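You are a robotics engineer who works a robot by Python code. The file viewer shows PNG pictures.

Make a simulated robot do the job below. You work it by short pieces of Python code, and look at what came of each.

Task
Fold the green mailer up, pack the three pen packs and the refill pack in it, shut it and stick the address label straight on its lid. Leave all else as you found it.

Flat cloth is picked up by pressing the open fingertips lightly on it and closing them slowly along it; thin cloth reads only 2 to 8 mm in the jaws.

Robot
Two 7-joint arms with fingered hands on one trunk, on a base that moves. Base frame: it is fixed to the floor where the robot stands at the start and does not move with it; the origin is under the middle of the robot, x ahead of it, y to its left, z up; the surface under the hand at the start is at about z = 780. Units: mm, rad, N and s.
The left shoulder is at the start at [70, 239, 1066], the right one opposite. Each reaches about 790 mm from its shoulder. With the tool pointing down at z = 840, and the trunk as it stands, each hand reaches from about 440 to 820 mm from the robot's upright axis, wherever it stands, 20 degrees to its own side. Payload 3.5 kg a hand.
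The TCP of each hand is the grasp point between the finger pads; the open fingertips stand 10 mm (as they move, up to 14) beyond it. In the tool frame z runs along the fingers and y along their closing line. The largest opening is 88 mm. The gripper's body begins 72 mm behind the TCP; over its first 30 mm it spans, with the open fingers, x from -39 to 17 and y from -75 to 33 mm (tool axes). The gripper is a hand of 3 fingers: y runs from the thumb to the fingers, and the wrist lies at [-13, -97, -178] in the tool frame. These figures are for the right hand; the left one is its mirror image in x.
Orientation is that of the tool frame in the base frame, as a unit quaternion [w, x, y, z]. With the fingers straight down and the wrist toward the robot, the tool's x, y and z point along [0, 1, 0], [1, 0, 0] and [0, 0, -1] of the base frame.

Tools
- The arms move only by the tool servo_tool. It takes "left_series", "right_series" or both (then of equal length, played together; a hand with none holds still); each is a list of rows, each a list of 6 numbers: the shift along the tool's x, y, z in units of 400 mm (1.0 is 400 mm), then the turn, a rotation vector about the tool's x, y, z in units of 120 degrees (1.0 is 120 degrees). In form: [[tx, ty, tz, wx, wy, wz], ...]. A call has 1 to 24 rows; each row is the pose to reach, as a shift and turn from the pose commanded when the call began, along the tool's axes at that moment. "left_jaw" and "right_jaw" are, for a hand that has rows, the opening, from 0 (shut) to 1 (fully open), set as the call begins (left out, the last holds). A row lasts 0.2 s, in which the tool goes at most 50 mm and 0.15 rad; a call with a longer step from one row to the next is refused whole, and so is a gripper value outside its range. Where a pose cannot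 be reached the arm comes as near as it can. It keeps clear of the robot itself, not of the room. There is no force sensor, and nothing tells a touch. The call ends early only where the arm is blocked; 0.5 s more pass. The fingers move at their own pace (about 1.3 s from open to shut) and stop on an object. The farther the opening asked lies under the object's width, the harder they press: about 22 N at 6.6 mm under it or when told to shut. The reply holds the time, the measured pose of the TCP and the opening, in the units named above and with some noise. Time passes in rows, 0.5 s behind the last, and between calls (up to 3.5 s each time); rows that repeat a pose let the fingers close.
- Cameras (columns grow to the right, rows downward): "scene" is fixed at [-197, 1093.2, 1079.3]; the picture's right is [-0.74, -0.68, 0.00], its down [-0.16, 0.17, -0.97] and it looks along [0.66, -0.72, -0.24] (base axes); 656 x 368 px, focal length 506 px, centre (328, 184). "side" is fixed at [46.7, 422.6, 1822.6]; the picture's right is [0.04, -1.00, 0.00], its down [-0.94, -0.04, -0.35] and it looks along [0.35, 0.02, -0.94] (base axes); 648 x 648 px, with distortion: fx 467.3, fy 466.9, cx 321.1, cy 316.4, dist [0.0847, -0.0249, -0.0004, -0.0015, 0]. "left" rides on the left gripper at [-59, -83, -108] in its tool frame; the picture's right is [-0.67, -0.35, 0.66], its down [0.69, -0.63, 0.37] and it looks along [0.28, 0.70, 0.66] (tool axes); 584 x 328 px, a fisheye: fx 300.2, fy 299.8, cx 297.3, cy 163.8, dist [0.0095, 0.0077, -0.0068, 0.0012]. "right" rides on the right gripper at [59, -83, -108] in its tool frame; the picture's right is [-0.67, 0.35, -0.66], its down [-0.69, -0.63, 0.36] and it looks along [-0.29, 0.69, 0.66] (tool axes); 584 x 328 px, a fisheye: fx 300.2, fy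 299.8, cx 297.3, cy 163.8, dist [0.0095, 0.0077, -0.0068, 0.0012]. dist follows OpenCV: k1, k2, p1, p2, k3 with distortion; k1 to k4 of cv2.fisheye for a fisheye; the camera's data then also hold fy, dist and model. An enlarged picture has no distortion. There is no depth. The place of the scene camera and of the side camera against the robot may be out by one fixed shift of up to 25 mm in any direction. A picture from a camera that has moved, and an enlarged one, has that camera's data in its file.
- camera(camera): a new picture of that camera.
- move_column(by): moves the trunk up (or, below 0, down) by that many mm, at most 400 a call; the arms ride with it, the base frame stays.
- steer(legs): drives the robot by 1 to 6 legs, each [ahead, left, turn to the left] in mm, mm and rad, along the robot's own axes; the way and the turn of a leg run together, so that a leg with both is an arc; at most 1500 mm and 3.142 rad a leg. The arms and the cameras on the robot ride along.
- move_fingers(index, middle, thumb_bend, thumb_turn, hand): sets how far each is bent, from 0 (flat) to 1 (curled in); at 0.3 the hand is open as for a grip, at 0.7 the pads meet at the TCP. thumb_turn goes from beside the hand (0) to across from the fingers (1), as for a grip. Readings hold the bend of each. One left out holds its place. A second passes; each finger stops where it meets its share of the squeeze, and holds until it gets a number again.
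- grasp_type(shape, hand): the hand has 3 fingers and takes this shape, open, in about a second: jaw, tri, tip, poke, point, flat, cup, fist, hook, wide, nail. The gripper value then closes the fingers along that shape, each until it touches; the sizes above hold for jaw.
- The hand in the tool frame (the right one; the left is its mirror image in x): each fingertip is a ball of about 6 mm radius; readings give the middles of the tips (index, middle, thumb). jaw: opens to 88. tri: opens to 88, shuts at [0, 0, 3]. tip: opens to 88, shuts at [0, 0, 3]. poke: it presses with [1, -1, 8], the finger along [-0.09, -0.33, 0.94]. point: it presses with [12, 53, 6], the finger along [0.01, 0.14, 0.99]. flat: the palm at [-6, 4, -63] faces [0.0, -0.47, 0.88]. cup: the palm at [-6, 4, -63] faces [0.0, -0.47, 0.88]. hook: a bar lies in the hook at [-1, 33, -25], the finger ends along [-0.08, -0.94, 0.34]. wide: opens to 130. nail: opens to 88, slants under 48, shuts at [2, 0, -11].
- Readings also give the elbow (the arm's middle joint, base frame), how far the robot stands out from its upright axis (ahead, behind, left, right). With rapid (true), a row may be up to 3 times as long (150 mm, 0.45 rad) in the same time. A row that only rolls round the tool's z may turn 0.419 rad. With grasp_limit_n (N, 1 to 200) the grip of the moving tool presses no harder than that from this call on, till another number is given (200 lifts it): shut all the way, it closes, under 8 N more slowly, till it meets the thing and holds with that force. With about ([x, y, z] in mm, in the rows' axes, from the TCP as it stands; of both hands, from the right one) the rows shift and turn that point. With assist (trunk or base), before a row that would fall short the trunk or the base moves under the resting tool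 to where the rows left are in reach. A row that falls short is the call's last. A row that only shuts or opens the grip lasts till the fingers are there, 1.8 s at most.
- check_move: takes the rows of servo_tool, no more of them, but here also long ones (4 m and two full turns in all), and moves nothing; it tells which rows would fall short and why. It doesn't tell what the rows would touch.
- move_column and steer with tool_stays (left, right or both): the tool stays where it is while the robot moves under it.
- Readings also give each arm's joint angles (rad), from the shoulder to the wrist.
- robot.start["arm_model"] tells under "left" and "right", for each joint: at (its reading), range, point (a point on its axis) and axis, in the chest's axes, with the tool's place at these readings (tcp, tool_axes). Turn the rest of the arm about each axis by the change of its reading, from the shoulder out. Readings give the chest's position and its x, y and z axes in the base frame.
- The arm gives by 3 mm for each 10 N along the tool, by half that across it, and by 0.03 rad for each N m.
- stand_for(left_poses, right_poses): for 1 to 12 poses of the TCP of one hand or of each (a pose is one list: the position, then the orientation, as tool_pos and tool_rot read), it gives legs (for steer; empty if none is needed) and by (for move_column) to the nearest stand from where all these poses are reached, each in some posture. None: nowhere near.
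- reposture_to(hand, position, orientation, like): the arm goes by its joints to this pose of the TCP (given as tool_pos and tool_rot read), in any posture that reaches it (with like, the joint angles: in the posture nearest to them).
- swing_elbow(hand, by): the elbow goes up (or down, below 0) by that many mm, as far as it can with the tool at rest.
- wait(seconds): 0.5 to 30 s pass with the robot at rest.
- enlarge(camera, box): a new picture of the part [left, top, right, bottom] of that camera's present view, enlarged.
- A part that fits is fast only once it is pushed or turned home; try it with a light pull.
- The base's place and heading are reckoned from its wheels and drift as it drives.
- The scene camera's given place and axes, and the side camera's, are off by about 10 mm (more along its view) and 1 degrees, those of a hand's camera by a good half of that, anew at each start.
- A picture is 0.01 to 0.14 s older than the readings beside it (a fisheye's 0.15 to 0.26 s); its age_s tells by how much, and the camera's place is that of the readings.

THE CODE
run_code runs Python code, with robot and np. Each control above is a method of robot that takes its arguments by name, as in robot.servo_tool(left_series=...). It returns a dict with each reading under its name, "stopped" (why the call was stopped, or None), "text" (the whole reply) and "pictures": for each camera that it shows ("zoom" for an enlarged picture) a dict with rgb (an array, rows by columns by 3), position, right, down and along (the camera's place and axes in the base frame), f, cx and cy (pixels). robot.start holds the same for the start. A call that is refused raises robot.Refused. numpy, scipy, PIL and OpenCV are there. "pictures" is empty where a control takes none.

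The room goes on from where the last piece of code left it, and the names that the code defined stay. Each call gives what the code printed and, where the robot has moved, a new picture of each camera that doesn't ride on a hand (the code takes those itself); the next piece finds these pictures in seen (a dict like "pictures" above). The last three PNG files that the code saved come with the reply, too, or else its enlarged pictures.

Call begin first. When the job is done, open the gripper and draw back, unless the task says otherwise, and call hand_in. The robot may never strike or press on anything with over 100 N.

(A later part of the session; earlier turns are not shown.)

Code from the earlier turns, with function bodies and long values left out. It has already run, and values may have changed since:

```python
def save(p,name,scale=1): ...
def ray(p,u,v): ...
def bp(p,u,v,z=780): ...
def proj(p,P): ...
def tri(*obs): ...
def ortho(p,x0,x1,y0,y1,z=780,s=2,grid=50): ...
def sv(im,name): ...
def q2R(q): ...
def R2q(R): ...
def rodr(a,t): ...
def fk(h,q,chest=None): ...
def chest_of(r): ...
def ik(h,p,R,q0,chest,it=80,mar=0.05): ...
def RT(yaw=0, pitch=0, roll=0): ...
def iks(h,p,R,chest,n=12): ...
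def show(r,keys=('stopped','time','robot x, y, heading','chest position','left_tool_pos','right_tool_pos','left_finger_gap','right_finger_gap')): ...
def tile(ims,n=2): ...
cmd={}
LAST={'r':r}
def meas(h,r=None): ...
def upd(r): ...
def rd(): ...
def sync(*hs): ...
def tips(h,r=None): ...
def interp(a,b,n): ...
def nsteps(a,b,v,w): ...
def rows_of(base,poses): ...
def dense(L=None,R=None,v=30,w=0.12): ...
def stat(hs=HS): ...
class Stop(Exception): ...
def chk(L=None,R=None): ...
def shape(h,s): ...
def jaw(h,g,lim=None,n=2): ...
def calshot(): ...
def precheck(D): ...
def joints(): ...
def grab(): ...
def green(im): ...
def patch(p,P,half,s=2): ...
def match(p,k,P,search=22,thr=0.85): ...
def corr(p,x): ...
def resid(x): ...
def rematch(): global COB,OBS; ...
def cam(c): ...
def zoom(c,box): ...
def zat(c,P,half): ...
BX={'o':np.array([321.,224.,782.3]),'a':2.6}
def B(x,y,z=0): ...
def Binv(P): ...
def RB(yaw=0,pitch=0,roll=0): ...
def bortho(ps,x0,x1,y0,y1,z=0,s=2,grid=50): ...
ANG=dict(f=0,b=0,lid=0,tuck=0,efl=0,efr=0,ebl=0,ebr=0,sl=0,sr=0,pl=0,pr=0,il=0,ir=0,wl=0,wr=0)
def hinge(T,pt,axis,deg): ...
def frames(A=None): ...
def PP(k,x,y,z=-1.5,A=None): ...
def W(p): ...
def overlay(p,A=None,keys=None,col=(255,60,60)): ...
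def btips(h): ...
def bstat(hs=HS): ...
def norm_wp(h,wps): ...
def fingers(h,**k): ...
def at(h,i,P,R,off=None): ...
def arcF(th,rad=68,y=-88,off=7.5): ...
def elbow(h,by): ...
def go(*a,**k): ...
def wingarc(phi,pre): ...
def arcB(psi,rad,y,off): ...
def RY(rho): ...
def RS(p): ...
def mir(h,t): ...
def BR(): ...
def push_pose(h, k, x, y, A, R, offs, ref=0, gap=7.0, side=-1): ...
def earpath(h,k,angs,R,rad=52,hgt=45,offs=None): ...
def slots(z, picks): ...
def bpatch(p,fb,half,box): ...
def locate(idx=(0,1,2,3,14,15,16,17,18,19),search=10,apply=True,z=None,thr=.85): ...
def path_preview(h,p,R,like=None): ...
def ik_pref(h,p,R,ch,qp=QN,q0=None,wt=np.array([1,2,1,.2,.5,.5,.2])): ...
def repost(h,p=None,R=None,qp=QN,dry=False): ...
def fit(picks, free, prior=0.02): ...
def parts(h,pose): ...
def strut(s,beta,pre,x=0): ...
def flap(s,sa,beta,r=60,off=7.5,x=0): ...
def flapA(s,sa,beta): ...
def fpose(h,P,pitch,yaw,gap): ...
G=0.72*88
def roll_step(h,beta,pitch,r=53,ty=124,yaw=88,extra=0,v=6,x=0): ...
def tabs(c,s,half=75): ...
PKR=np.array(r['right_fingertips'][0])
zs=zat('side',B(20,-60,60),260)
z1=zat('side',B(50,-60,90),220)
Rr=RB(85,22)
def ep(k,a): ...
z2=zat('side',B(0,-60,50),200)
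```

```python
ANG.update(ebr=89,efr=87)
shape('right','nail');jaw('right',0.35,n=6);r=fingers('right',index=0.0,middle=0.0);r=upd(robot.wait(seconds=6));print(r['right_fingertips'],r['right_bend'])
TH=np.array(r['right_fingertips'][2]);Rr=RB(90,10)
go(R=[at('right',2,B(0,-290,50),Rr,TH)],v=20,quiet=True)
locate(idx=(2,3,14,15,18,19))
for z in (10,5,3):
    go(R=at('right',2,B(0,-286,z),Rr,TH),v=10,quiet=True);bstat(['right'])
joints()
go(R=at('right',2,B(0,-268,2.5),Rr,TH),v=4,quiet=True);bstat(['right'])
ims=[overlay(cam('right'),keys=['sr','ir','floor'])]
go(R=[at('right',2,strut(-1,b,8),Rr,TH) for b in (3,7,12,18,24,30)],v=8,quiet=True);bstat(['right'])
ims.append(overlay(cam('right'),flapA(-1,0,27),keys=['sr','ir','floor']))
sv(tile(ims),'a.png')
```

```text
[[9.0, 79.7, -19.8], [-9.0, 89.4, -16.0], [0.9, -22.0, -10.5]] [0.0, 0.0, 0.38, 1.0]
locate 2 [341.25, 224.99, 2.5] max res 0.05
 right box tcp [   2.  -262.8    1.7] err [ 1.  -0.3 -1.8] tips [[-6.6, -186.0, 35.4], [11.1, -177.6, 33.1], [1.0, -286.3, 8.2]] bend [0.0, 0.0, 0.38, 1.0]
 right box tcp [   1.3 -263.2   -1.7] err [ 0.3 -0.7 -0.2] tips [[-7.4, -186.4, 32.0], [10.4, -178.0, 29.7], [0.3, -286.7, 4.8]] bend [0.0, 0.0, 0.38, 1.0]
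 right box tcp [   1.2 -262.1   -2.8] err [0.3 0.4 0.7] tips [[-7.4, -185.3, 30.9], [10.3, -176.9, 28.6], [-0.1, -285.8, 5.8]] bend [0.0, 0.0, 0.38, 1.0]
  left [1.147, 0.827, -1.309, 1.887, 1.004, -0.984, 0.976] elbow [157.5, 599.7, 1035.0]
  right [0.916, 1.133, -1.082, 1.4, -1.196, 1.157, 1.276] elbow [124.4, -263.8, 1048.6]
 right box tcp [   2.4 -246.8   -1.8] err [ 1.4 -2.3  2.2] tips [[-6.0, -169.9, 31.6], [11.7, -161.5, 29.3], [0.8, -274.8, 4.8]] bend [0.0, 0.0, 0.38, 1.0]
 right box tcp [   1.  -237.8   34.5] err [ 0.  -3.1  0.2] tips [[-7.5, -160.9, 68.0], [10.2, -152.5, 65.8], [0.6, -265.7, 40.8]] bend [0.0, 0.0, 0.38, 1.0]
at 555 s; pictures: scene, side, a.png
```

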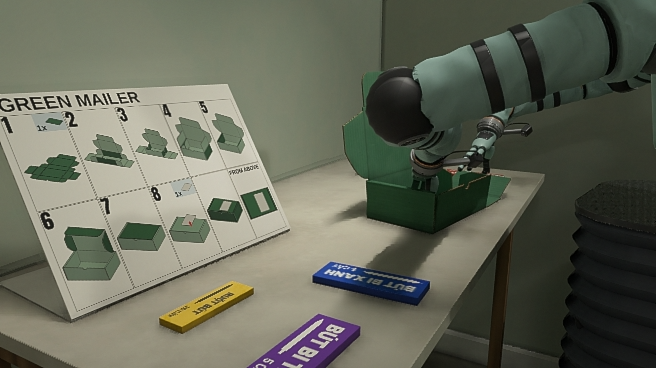

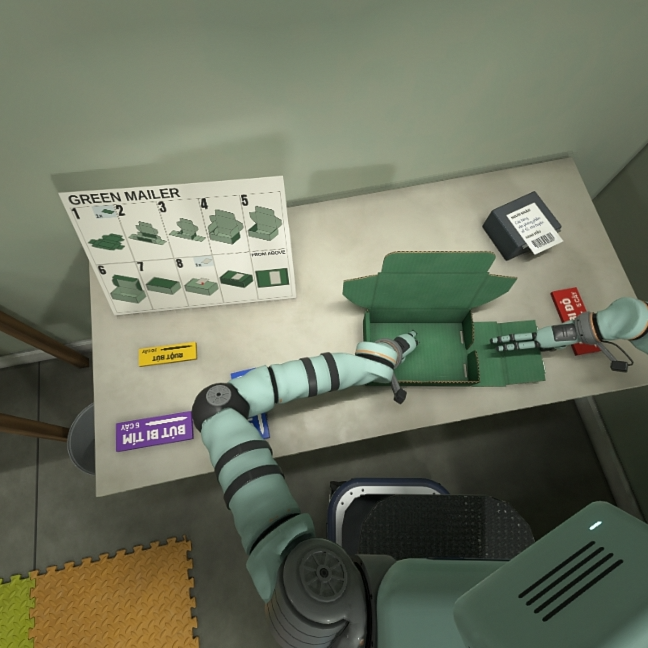

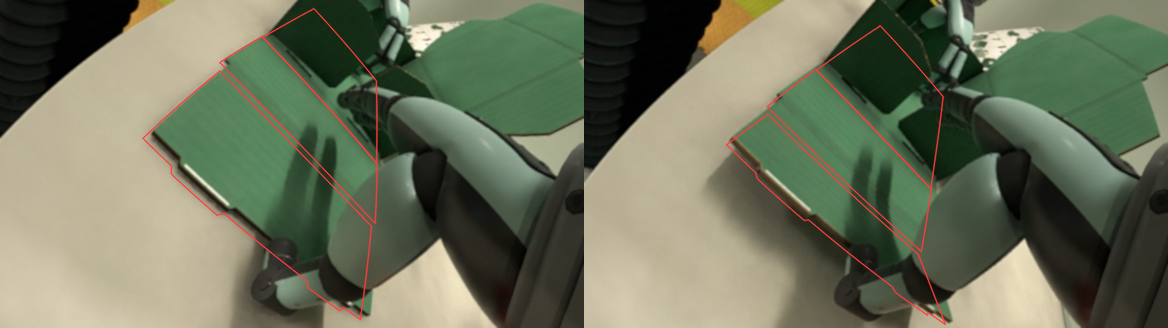

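```python
go(R=[at('right',2,strut(-1,b,p),Rr,TH) for b,p in ((37,7),(44,7),(51,6),(58,5),(65,4),(72,3.5),(79,3))],v=8,quiet=True);bstat(['right'])
ims=[overlay(zat('side',B(0,-180,40),140),flapA(-1,0,79),['sr','pr','ir','floor'])]
go(R=[at('right',2,strut(-1,b,p),Rr,TH) for b,p in ((70,2),(60,0),(50,-4),(40,-12))],v=10,quiet=True);bstat(['right'])
ims.append(overlay(zat('side',B(0,-180,40),140),flapA(-1,0,38),['sr','pr','ir','floor']))
sv(tile(ims),'a.png');locate(idx=(2,3,18,19))
```

```text
right box tcp [   2.4 -190.    72.5] err [ 1.4 -0.7  0.5] tips [[-6.2, -113.1, 106.0], [11.5, -104.7, 103.8], [1.1, -215.1, 79.2]] bend [0.0, 0.0, 0.38, 1.0]
 right box tcp [   0.6 -246.1   49.4] err [-0.3  0.6 -0.2] tips [[-8.0, -169.3, 83.1], [9.8, -160.9, 80.8], [-0.5, -269.1, 56.0]] bend [0.0, 0.0, 0.38, 1.0]
locate failed 0
at 560 s; pictures: scene, side, a.png
```

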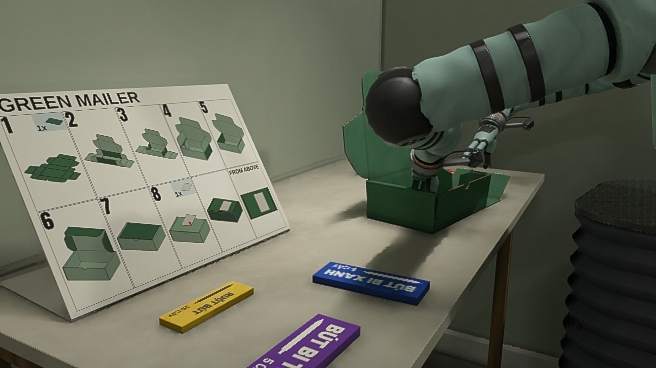

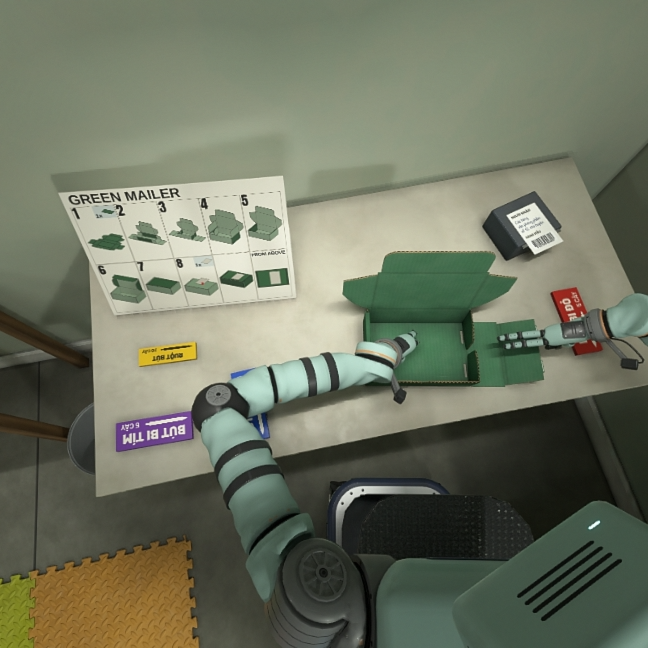

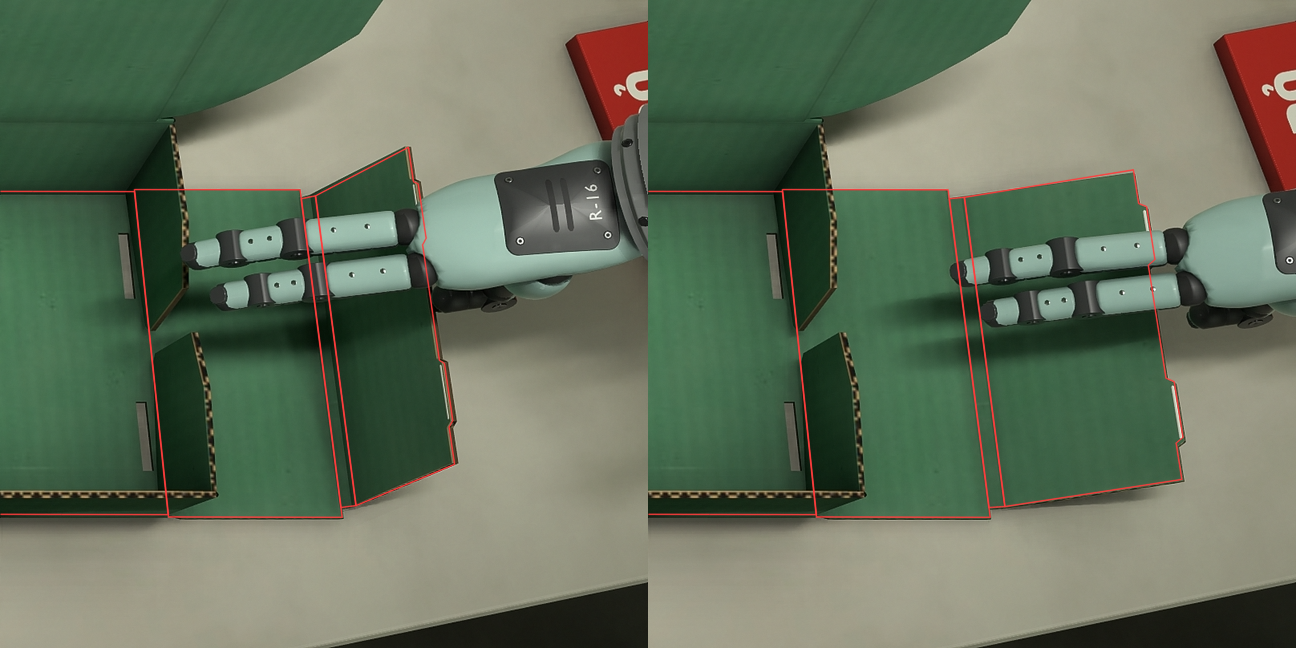

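```python
BX['o']=B(-0.7,0.3,0)
go(R=[at('right',2,B(0,-275,30),Rr,TH),at('right',2,flap(-1,0,36,62,9),Rr,TH)],v=10,quiet=True)
go(R=[at('right',2,flap(-1,a,b,62),RB(90,10+a*.2),TH) for a,b in ((3,43),(8,49),(16,54),(25,58),(35,60))],v=10,quiet=True)
go(R=[at('right',2,flap(-1,a,b,61),RB(90,10+a*.25),TH) for a,b in ((43,61),(51,62),(59,62),(67,62))],v=10,quiet=True);bstat(['right'])
ims=[overlay(zat('side',B(0,-120,60),150),flapA(-1,62,70),['sr','pr','ir','floor'])]
go(R=[at('right',2,flap(-1,a,b,60),RB(90,p),TH) for a,b,p in ((73,68,24),(78,71,22))],v=10,quiet=True)
go(R=[at('right',2,flap(-1,a,b,60),RB(90,p),TH) for a,b,p in ((67,62,22),(55,55,20),(45,45,18),(35,35,15),(28,25,12))],v=15,quiet=True)
go(R=(B(0,-310,110),RB(90,12)),v=20,quiet=True)
r=shape('right','jaw');r=upd(robot.wait(seconds=2));jaw('right',0.72,n=4);r=rd();print(r['right_fingertips'],r['right_finger_gap'])
ims.append(overlay(zat('side',B(0,-120,60),150),flapA(-1,39,42),['sr','pr','ir','floor']))
sv(tile(ims),'a.png');joints()
```

```text
right box tcp [  1.4 -88.6 127.8] err [ 0.5 -0.9  0.7] tips [[-7.0, -24.9, 182.3], [10.8, -16.2, 182.6], [0.2, -113.9, 126.7]] bend [0.0, 0.0, 0.37, 1.0]
[[4.8, 37.2, 2.8], [-9.2, 38.1, 3.1], [-0.4, -38.3, 3.2]] 62.3
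  left [1.147, 0.827, -1.309, 1.887, 1.004, -0.984, 0.976] elbow [157.8, 599.7, 1031.8]
  right [1.007, 1.363, -1.018, 1.489, -1.112, 1.367, 1.241] elbow [103.1, -294.2, 1111.2]
at 578 s; pictures: scene, side, a.png
```

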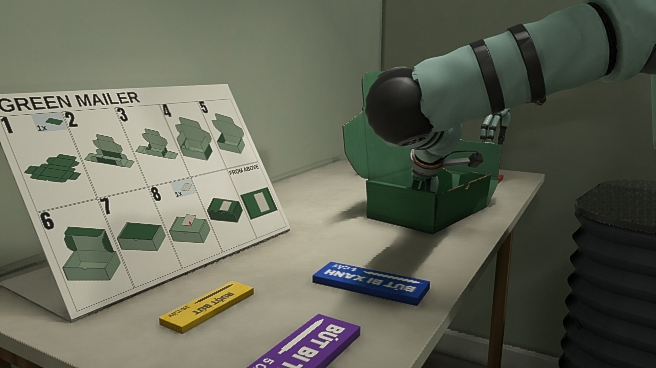

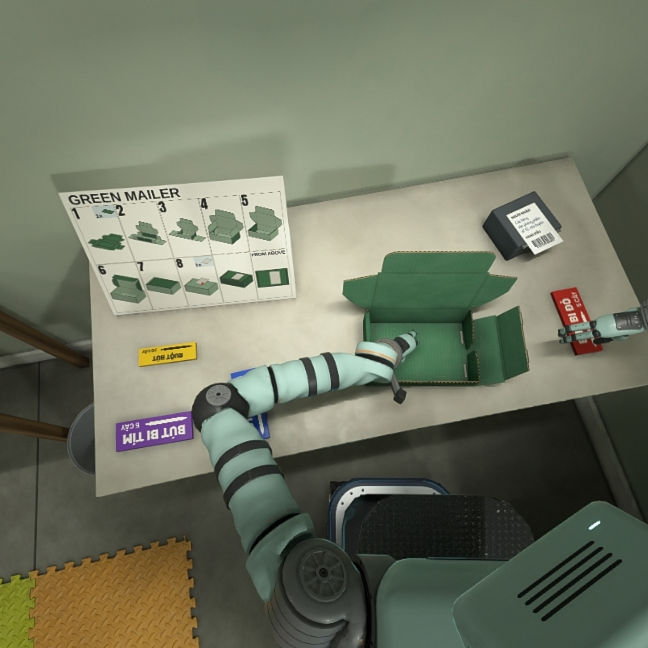

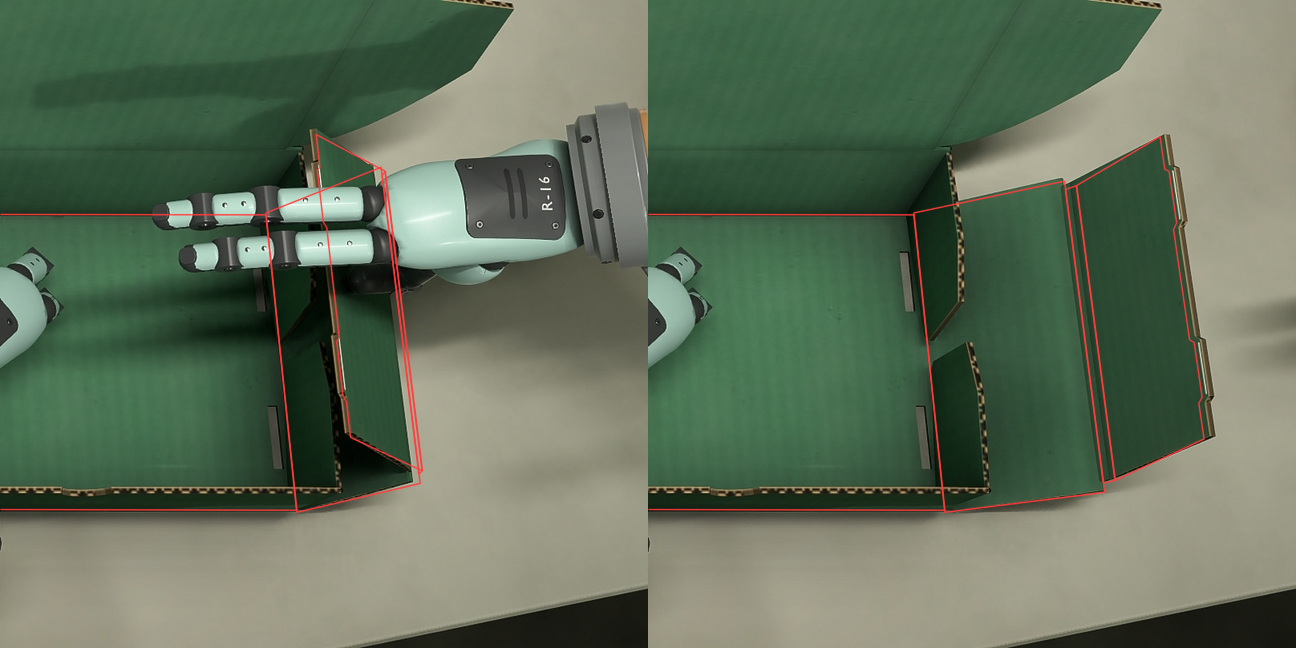

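```python
go(R=[fpose('right',flap(-1,39,39,54,22),15,88,G)],v=15,quiet=True)
go(R=[fpose('right',flap(-1,a,b,53),p,88,G) for a,b,p in ((40,42,15),(48,54,15),(55,61,17),(62,66,18),(70,70,20),(77,74,22),(83,79,23))],v=10,quiet=True)
go(R=[fpose('right',flap(-1,a,b,53),p,88,G) for a,b,p in ((87,84,24),(90,89,25))],v=6,quiet=True);bstat(['right'])
ims=[overlay(zat('side',B(0,-90,60),120),flapA(-1,90,89),['sr','pr','ir','floor'])]
for b,p in ((100,23),(112,20),(124,17)): roll_step('right',b,p,r=53)
ims.append(overlay(zat('side',B(0,-90,60),120),flapA(-1,90,124),['sr','pr','ir','floor']))
sv(tile(ims),'a.png');sv(tile([cam('left')['rgb'],cam('right')['rgb']]),'b.png');joints()
```

```text
right box tcp [ -1.1 -94.6  74. ] err [ 0.2 -0.8  0.6] tips [[-4.4, -58.6, 87.8], [9.3, -57.3, 86.0], [-1.8, -127.9, 54.9]] bend [0.41, 0.4, 0.43, 0.99]
100 gap 60.2 59.7 [[-4.0, -57.3, 76.8], [10.4, -56.8, 77.5], [-1.3, -125.1, 48.7]]
112 gap 57.5 56.9 [[-3.4, -57.3, 65.5], [10.9, -58.8, 65.4], [0.0, -124.4, 41.6]]
124 gap 52.7 52.5 [[-5.2, -62.3, 54.6], [9.1, -61.0, 55.5], [-2.3, -124.0, 36.3]]
  left [1.147, 0.827, -1.309, 1.885, 1.004, -0.984, 0.976] elbow [152.4, 598.6, 1033.5]
  right [1.075, 0.958, -1.152, 1.628, -1.258, 0.831, 1.803] elbow [168.3, -219.5, 1043.5]
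at 587 s; pictures: scene, side, a.png, b.png
```

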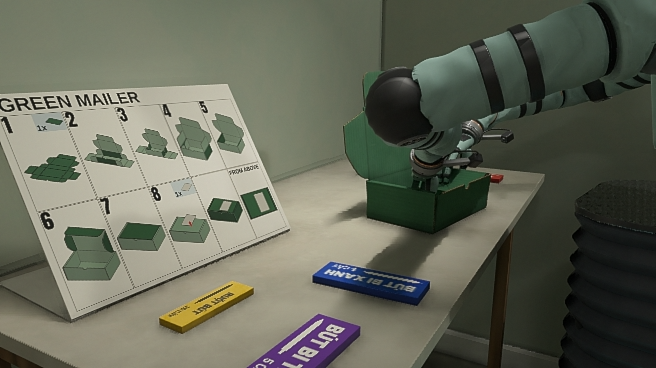

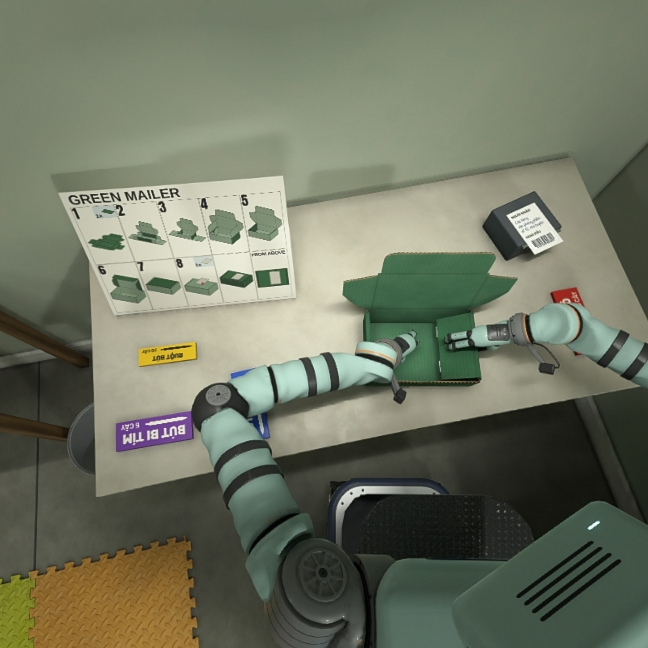

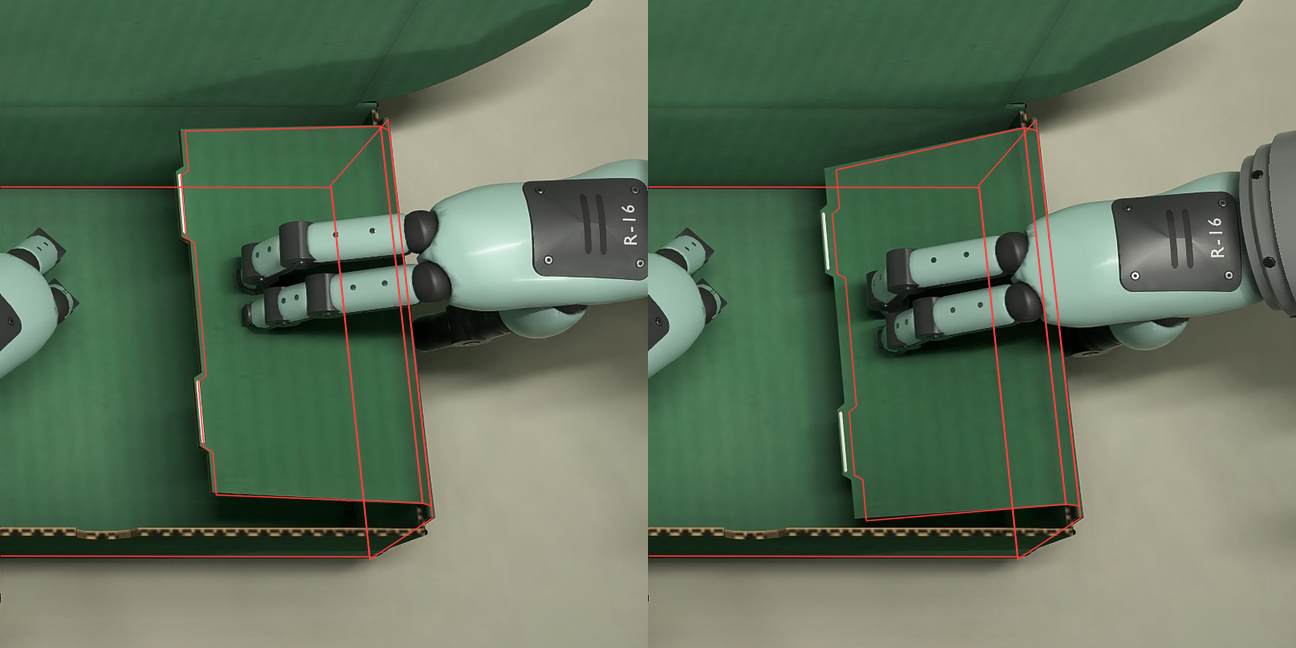

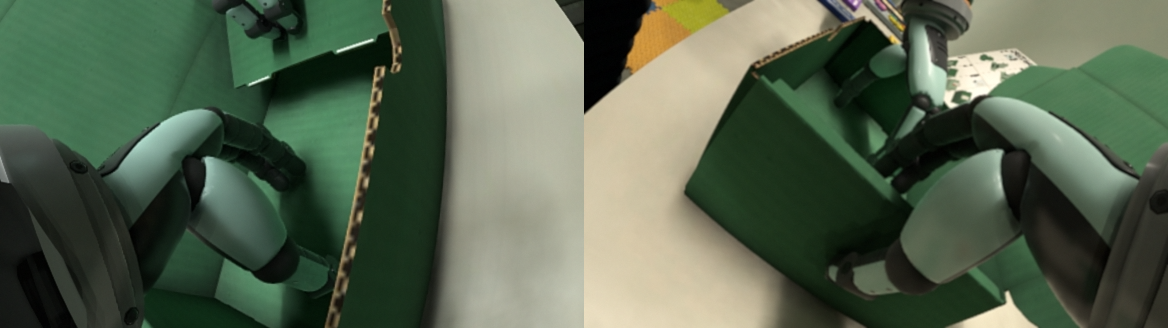

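```python
ims=[]
for b,p,r_ in ((136,13,54),(146,10,55),(155,7,56),(165,4,56),(173,2,56),(180,0,56)):
    roll_step('right',b,p,r=r_,ty=123,extra=0.5)
    if b>=165: rd();ims.append(tabs('left',-1)[130:450])
rd();bstat();ims.append(cam('right')['rgb'])
sv(tile(ims),'a.png');sv(overlay(zat('side',B(0,-90,60),120),flapA(-1,90,180),['sr','floor']),'b.png')
```

```text
136 gap 45.4 42.6 [[-4.6, -69.3, 42.7], [10.1, -68.8, 42.7], [-1.0, -122.5, 30.6]]
146 gap 39.0 37.0 [[-4.4, -75.1, 35.1], [10.1, -73.8, 35.5], [-1.1, -122.3, 27.7]]
155 gap 32.1 29.1 [[-3.6, -88.2, 26.9], [9.8, -86.2, 28.3], [-0.1, -120.9, 24.9]]
165 gap 23.3 24.0 [[-4.7, -89.0, 24.2], [8.1, -88.6, 25.0], [-1.0, -121.2, 23.3]]
173 gap 15.8 22.7 [[-4.7, -90.5, 23.8], [10.0, -90.0, 25.8], [0.1, -120.0, 25.5]]
180 gap 9.0 21.7 [[-4.5, -92.0, 22.6], [9.4, -90.3, 24.3], [0.2, -119.9, 24.6]]
 left box tcp [-10.3  40.4   9.3] err [-1.7 -0.3  6.3] tips [[11.5, 10.4, 7.0], [21.9, 20.3, 6.1], [-36.8, 67.5, 6.6]] bend [0.42, 0.42, 0.43, 0.99]
 right box tcp [   0.7 -108.4   25.9] err [1.1 4.1 5.4] tips [[-4.2, -92.6, 23.8], [10.2, -93.2, 24.5], [0.5, -120.4, 25.1]] bend [0.63, 0.62, 0.62, 1.0]
at 594 s; pictures: scene, side, a.png, b.png
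```

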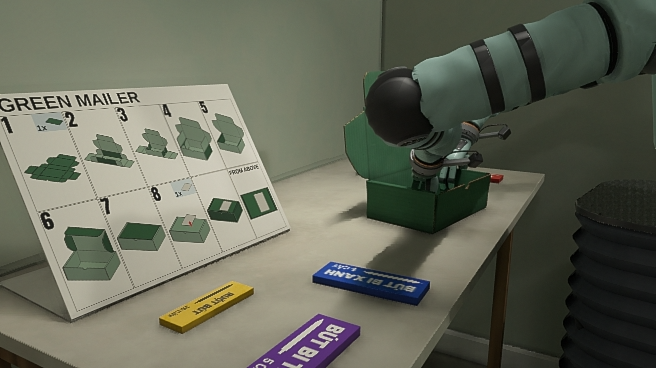

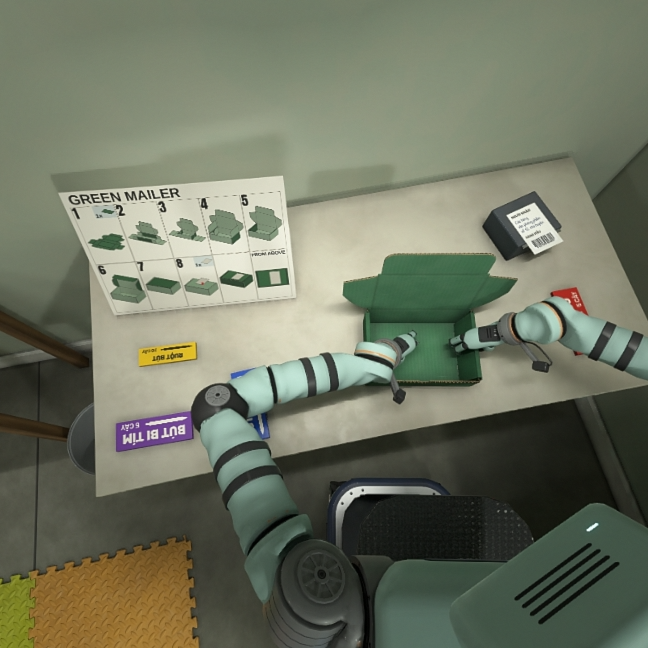

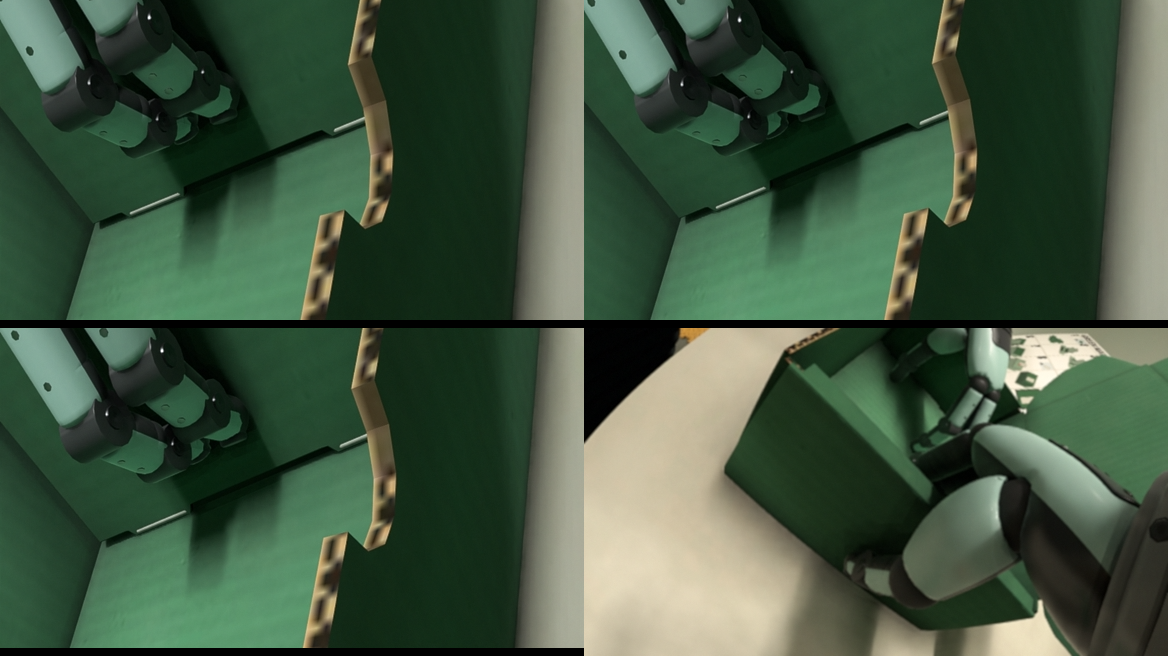

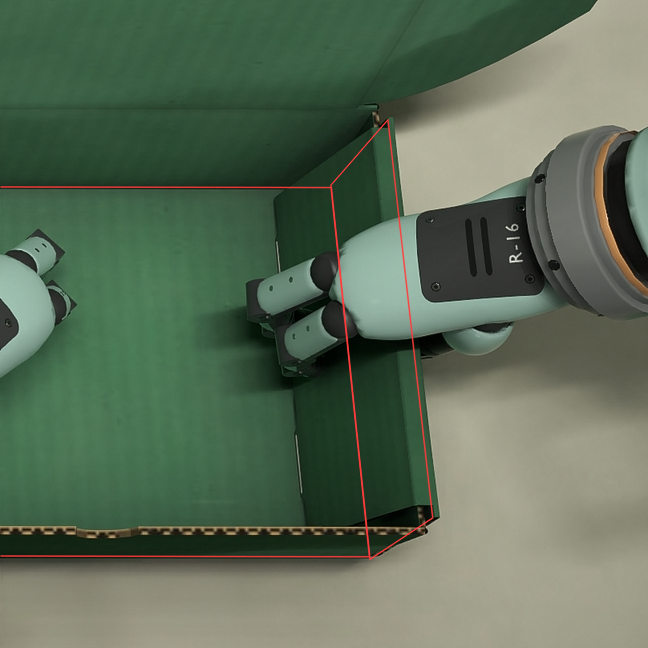

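```python
ims=[]
p0=cmd['right'][0].copy()
for dz in (4,7,10):
    go(R=p0+[0,0,dz],v=2,quiet=True);rd();bstat(['right']);print(LAST['r']['right_finger_gap'])
    ims.append(tabs('left',-1)[130:450])
    if LAST['r']['right_finger_gap']<13:break
sv(tile(ims),'a.png')
```

```text
right box tcp [  -0.  -109.5   26.2] err [0.4 3.  1.7] tips [[-6.0, -95.0, 24.2], [10.1, -94.3, 25.7], [-1.5, -120.2, 25.3]] bend [0.64, 0.63, 0.62, 1.0]
20.7
 right box tcp [   0.3 -111.1   26.3] err [ 0.7  1.4 -1.2] tips [[-5.5, -97.8, 24.9], [9.8, -98.0, 25.9], [-0.2, -121.0, 25.3]] bend [0.65, 0.64, 0.63, 1.0]
19.4
 right box tcp [  -0.6 -113.5   31.1] err [-0.2 -1.   0.6] tips [[-5.9, -103.8, 28.0], [9.0, -104.4, 28.8], [-1.2, -122.4, 29.4]] bend [0.68, 0.67, 0.66, 1.0]
10.7
at 599 s; pictures: scene, side, a.png
```

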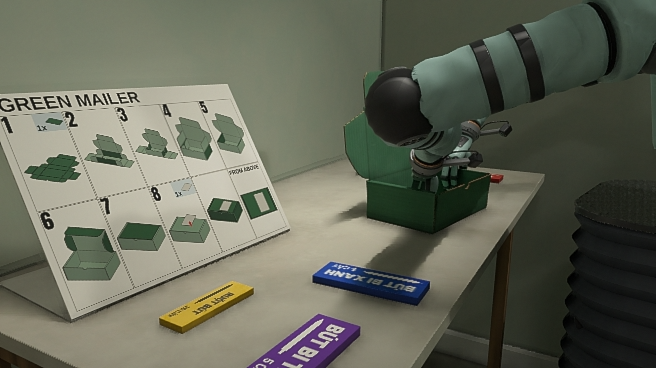

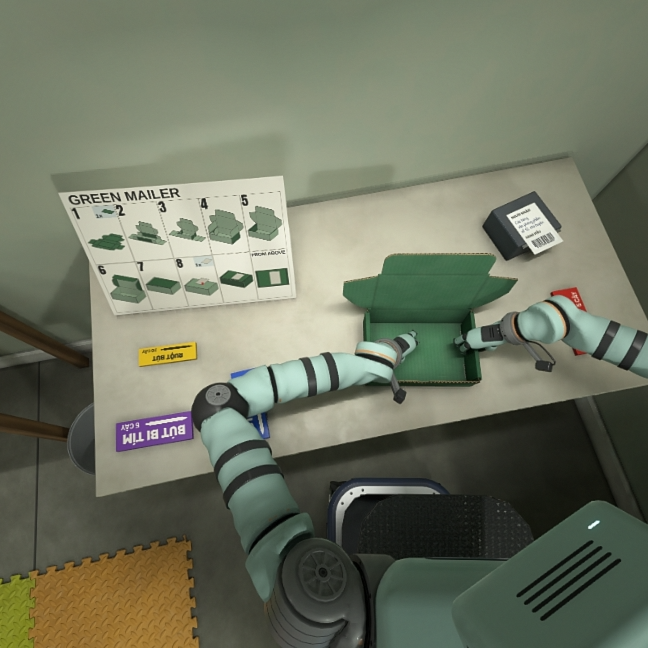

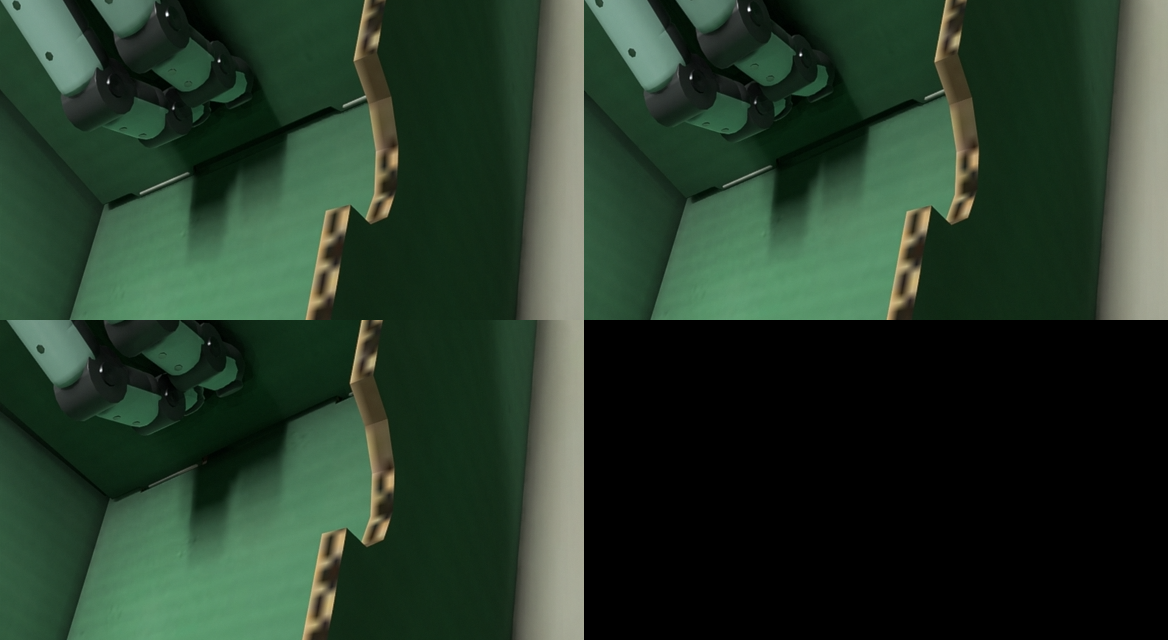

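```python
go(R=cmd['right'][0]-[0,0,2],v=2,quiet=True)
go(L=[B(-8,42,60),B(-15,42,120)],v=20,quiet=True)
go(L=[(B(-70,0,135),RB(-35,22))],v=20,quiet=True)
r=shape('left','poke');r=upd(robot.wait(seconds=2));PKL=np.array(r['left_fingertips'][0]);print(r['left_fingertips'])
jaw('right',0.11,n=4);rd()
zs=zat('side',B(-30,-110,60),70);zc=zat('left',B(-70,-112,70),35)
sv(tile([overlay(zs,flapA(-1,90,180),['sr','pr','f']),overlay(zc,flapA(-1,90,180),['sr','pr','f'])]),'a.png');bstat();joints()
```

```text
[[-2.1, 1.0, 3.3], [7.9, -2.6, -40.2], [-4.5, -3.4, -35.5]]
 left box tcp [-71.   -1.3 134.7] err [-1.  -1.3 -0.3] tips [[-70.4, -4.2, 132.0], [-81.0, 15.3, 170.9], [-87.2, 4.6, 166.2]] bend [0.71, 0.93, 1.0, 1.0]
 right box tcp [  -0.5 -112.5   27.9] err [-0.2 -0.  -0.6] tips [[-4.8, -101.7, 23.4], [8.6, -102.1, 25.0], [-0.9, -124.5, 25.2]] bend [0.65, 0.66, 0.66, 1.0]
  left [1.098, 0.836, -1.197, 2.409, 0.634, -1.477, 1.662] elbow [148.1, 606.3, 1028.0]
  right [1.25, 0.953, -1.346, 1.653, -1.55, 0.89, 2.105] elbow [191.6, -202.3, 1076.4]
at 609 s; pictures: scene, side, a.png
```

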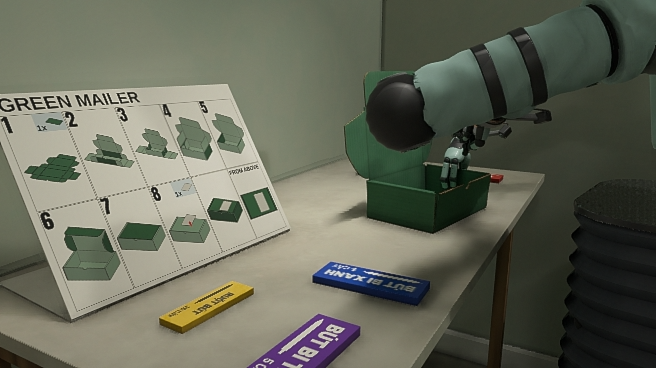

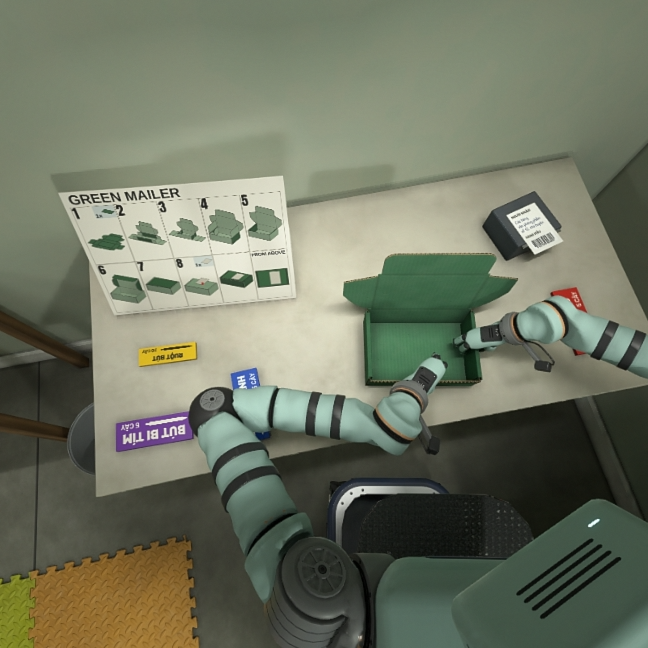

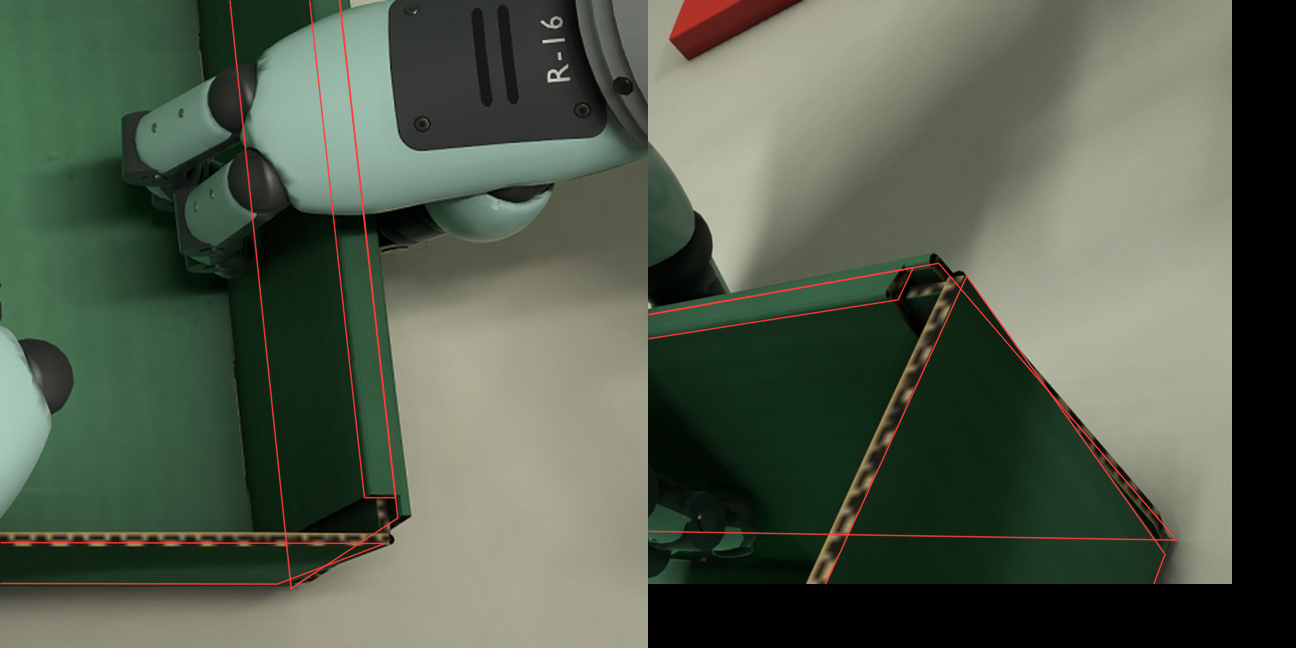

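```python
Rl=RB(-32,25)
go(L=[at('left',0,B(-57,-111,110),Rl,PKL),at('left',0,B(-57,-111,90),Rl,PKL)],v=15,quiet=True);bstat(['left'])
ims=[]
for z in (81,77,73):
    go(L=at('left',0,B(-57,-111,z),Rl,PKL),v=3,quiet=True);bstat(['left'])
ims.append(zat('right',B(-55,-112,75),45)['rgb'][100:480])
go(L=at('left',0,B(-57,-111,95),Rl,PKL),v=8,quiet=True)
ims.append(zat('right',B(-55,-112,75),45)['rgb'][100:480])
go(L=[at('left',0,B(-50,-60,125),RB(-50,10),PKL),at('left',0,B(0,10,110),RB(-62,5),PKL)],v=20,quiet=True)
ims.append(tabs('left',-1)[100:480])
jaw('right',0.45,n=5);rd();go(R=B(0,-113,110),v=12,quiet=True)
ims.append(tabs('left',-1)[100:480])
sv(tile(ims),'a.png');joints()
```

```text
left box tcp [ -58.4 -108.2   92.7] err [-0.6 -0.2  0.1] tips [[-58.1, -110.0, 89.9], [-70.8, -91.2, 127.9], [-76.2, -102.4, 123.4]] bend [0.71, 0.93, 1.0, 1.0]
 left box tcp [ -58.8 -107.5   83.4] err [-0.9  0.5 -0.2] tips [[-57.8, -110.2, 81.6], [-71.1, -90.4, 118.6], [-76.6, -101.6, 114.1]] bend [0.71, 0.93, 1.0, 1.0]
 left box tcp [ -58.8 -107.8   82.6] err [-1.   0.2  3. ] tips [[-57.8, -110.5, 80.8], [-71.2, -90.7, 117.8], [-76.6, -101.9, 113.2]] bend [0.7, 0.93, 1.0, 1.0]
 left box tcp [ -60.4 -108.5   81.1] err [-2.6 -0.5  5.5] tips [[-58.2, -111.3, 78.9], [-72.9, -91.3, 116.2], [-78.4, -102.5, 111.6]] bend [0.7, 0.93, 1.0, 1.0]
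  left [1.415, 0.922, -1.344, 1.92, 1.407, -0.805, 0.553] elbow [175.9, 601.2, 1115.0]
  right [1.377, 1.049, -1.292, 1.763, -1.518, 1.012, 2.168] elbow [193.2, -212.7, 1121.7]
at 622 s; pictures: scene, side, a.png
```

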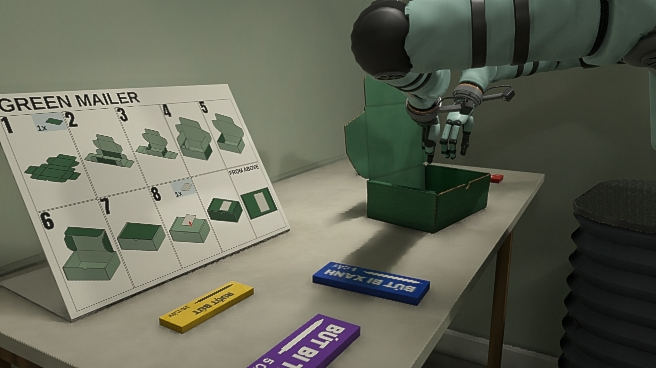

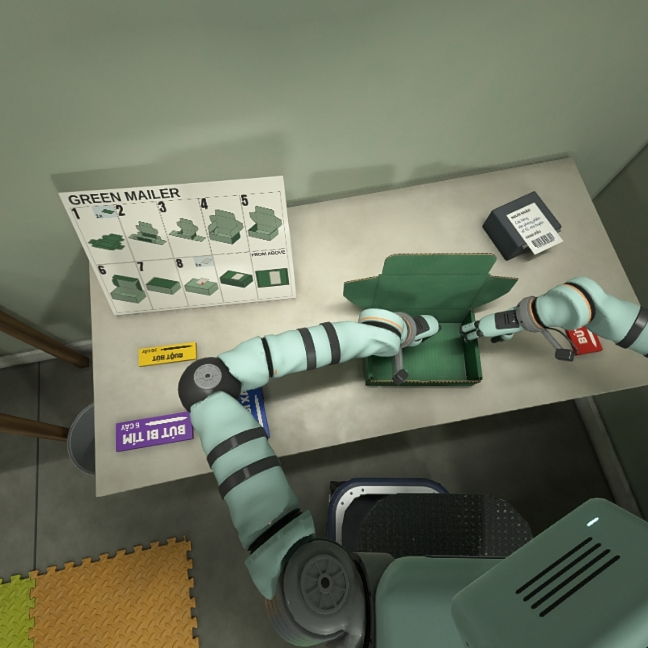

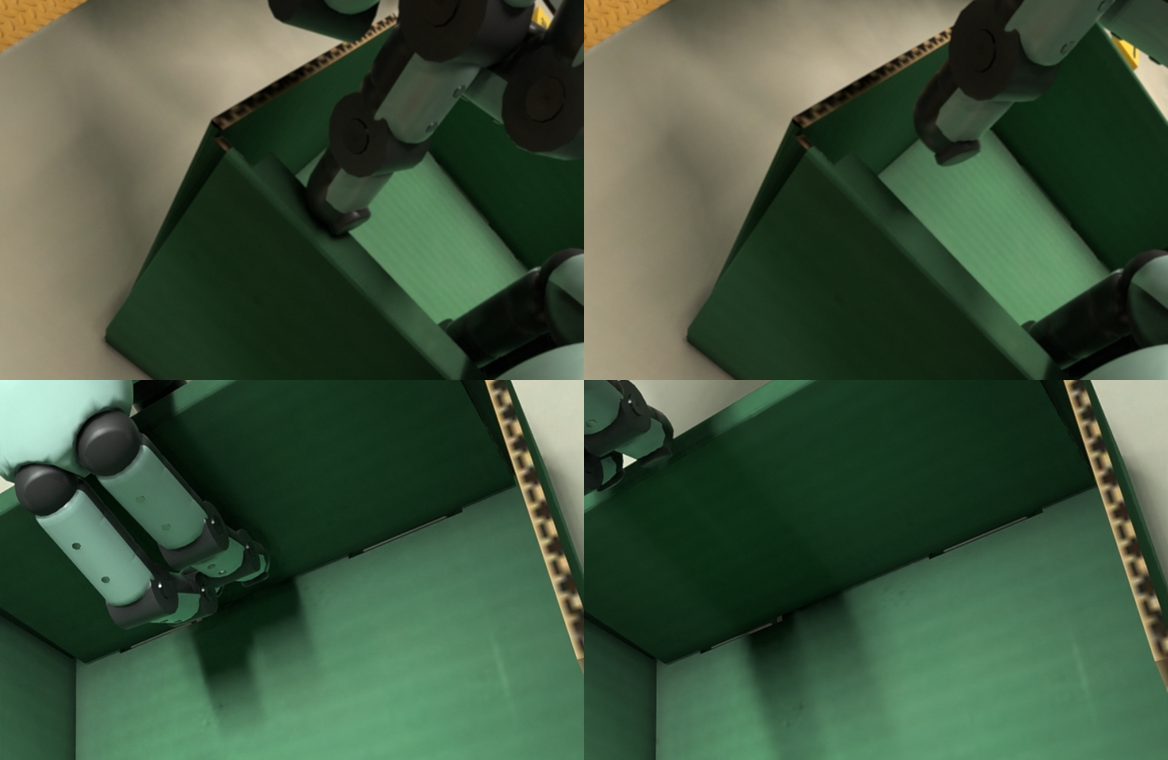

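```python
ANG.update(flapA(-1,90,180));ANG.update(ebr=90,efr=90)
go(L=[at('left',0,B(-30,60,150),RB(-50,5),PKL),(B(-60,130,190),RB(-30,0))],R=[B(0,-140,150),(B(-20,-260,200),RB(50,0))],v=25,quiet=True)
shape('left','jaw');joints()
elbow('left',60)
SIDE=cam('side')
zb=zoom('side',[205,360,295,450]);zp=zoom('side',[110,385,200,475]);zy=zoom('side',[125,310,215,400]);zr=zoom('side',[535,275,625,365])
sv(tile([zb['rgb'],zp['rgb'],zy['rgb'],zr['rgb']]),'a.png')
cb=zoom('scene',[300,245,440,324]);cp=zoom('scene',[240,296,368,368]);cy=zoom('scene',[145,270,265,338]);cr=zoom('scene',[430,150,520,200])
sv(tile([cb['rgb'],cp['rgb'],cy['rgb'],cr['rgb']]),'b.png')
```

```text
left [1.52, 1.358, -1.276, 2.407, 1.429, -1.229, 1.384] elbow [93.1, 680.6, 1185.9]
  right [1.349, 1.627, -1.178, 2.091, -1.595, 0.92, 2.779] elbow [68.6, -310.3, 1201.5]
 elbow left [91.9, 659.4, 1249.8] [1.894, 1.372, -1.721, 2.407, 1.321, -1.002, 1.436] None
at 627 s; pictures: scene, side, a.png, b.png
```

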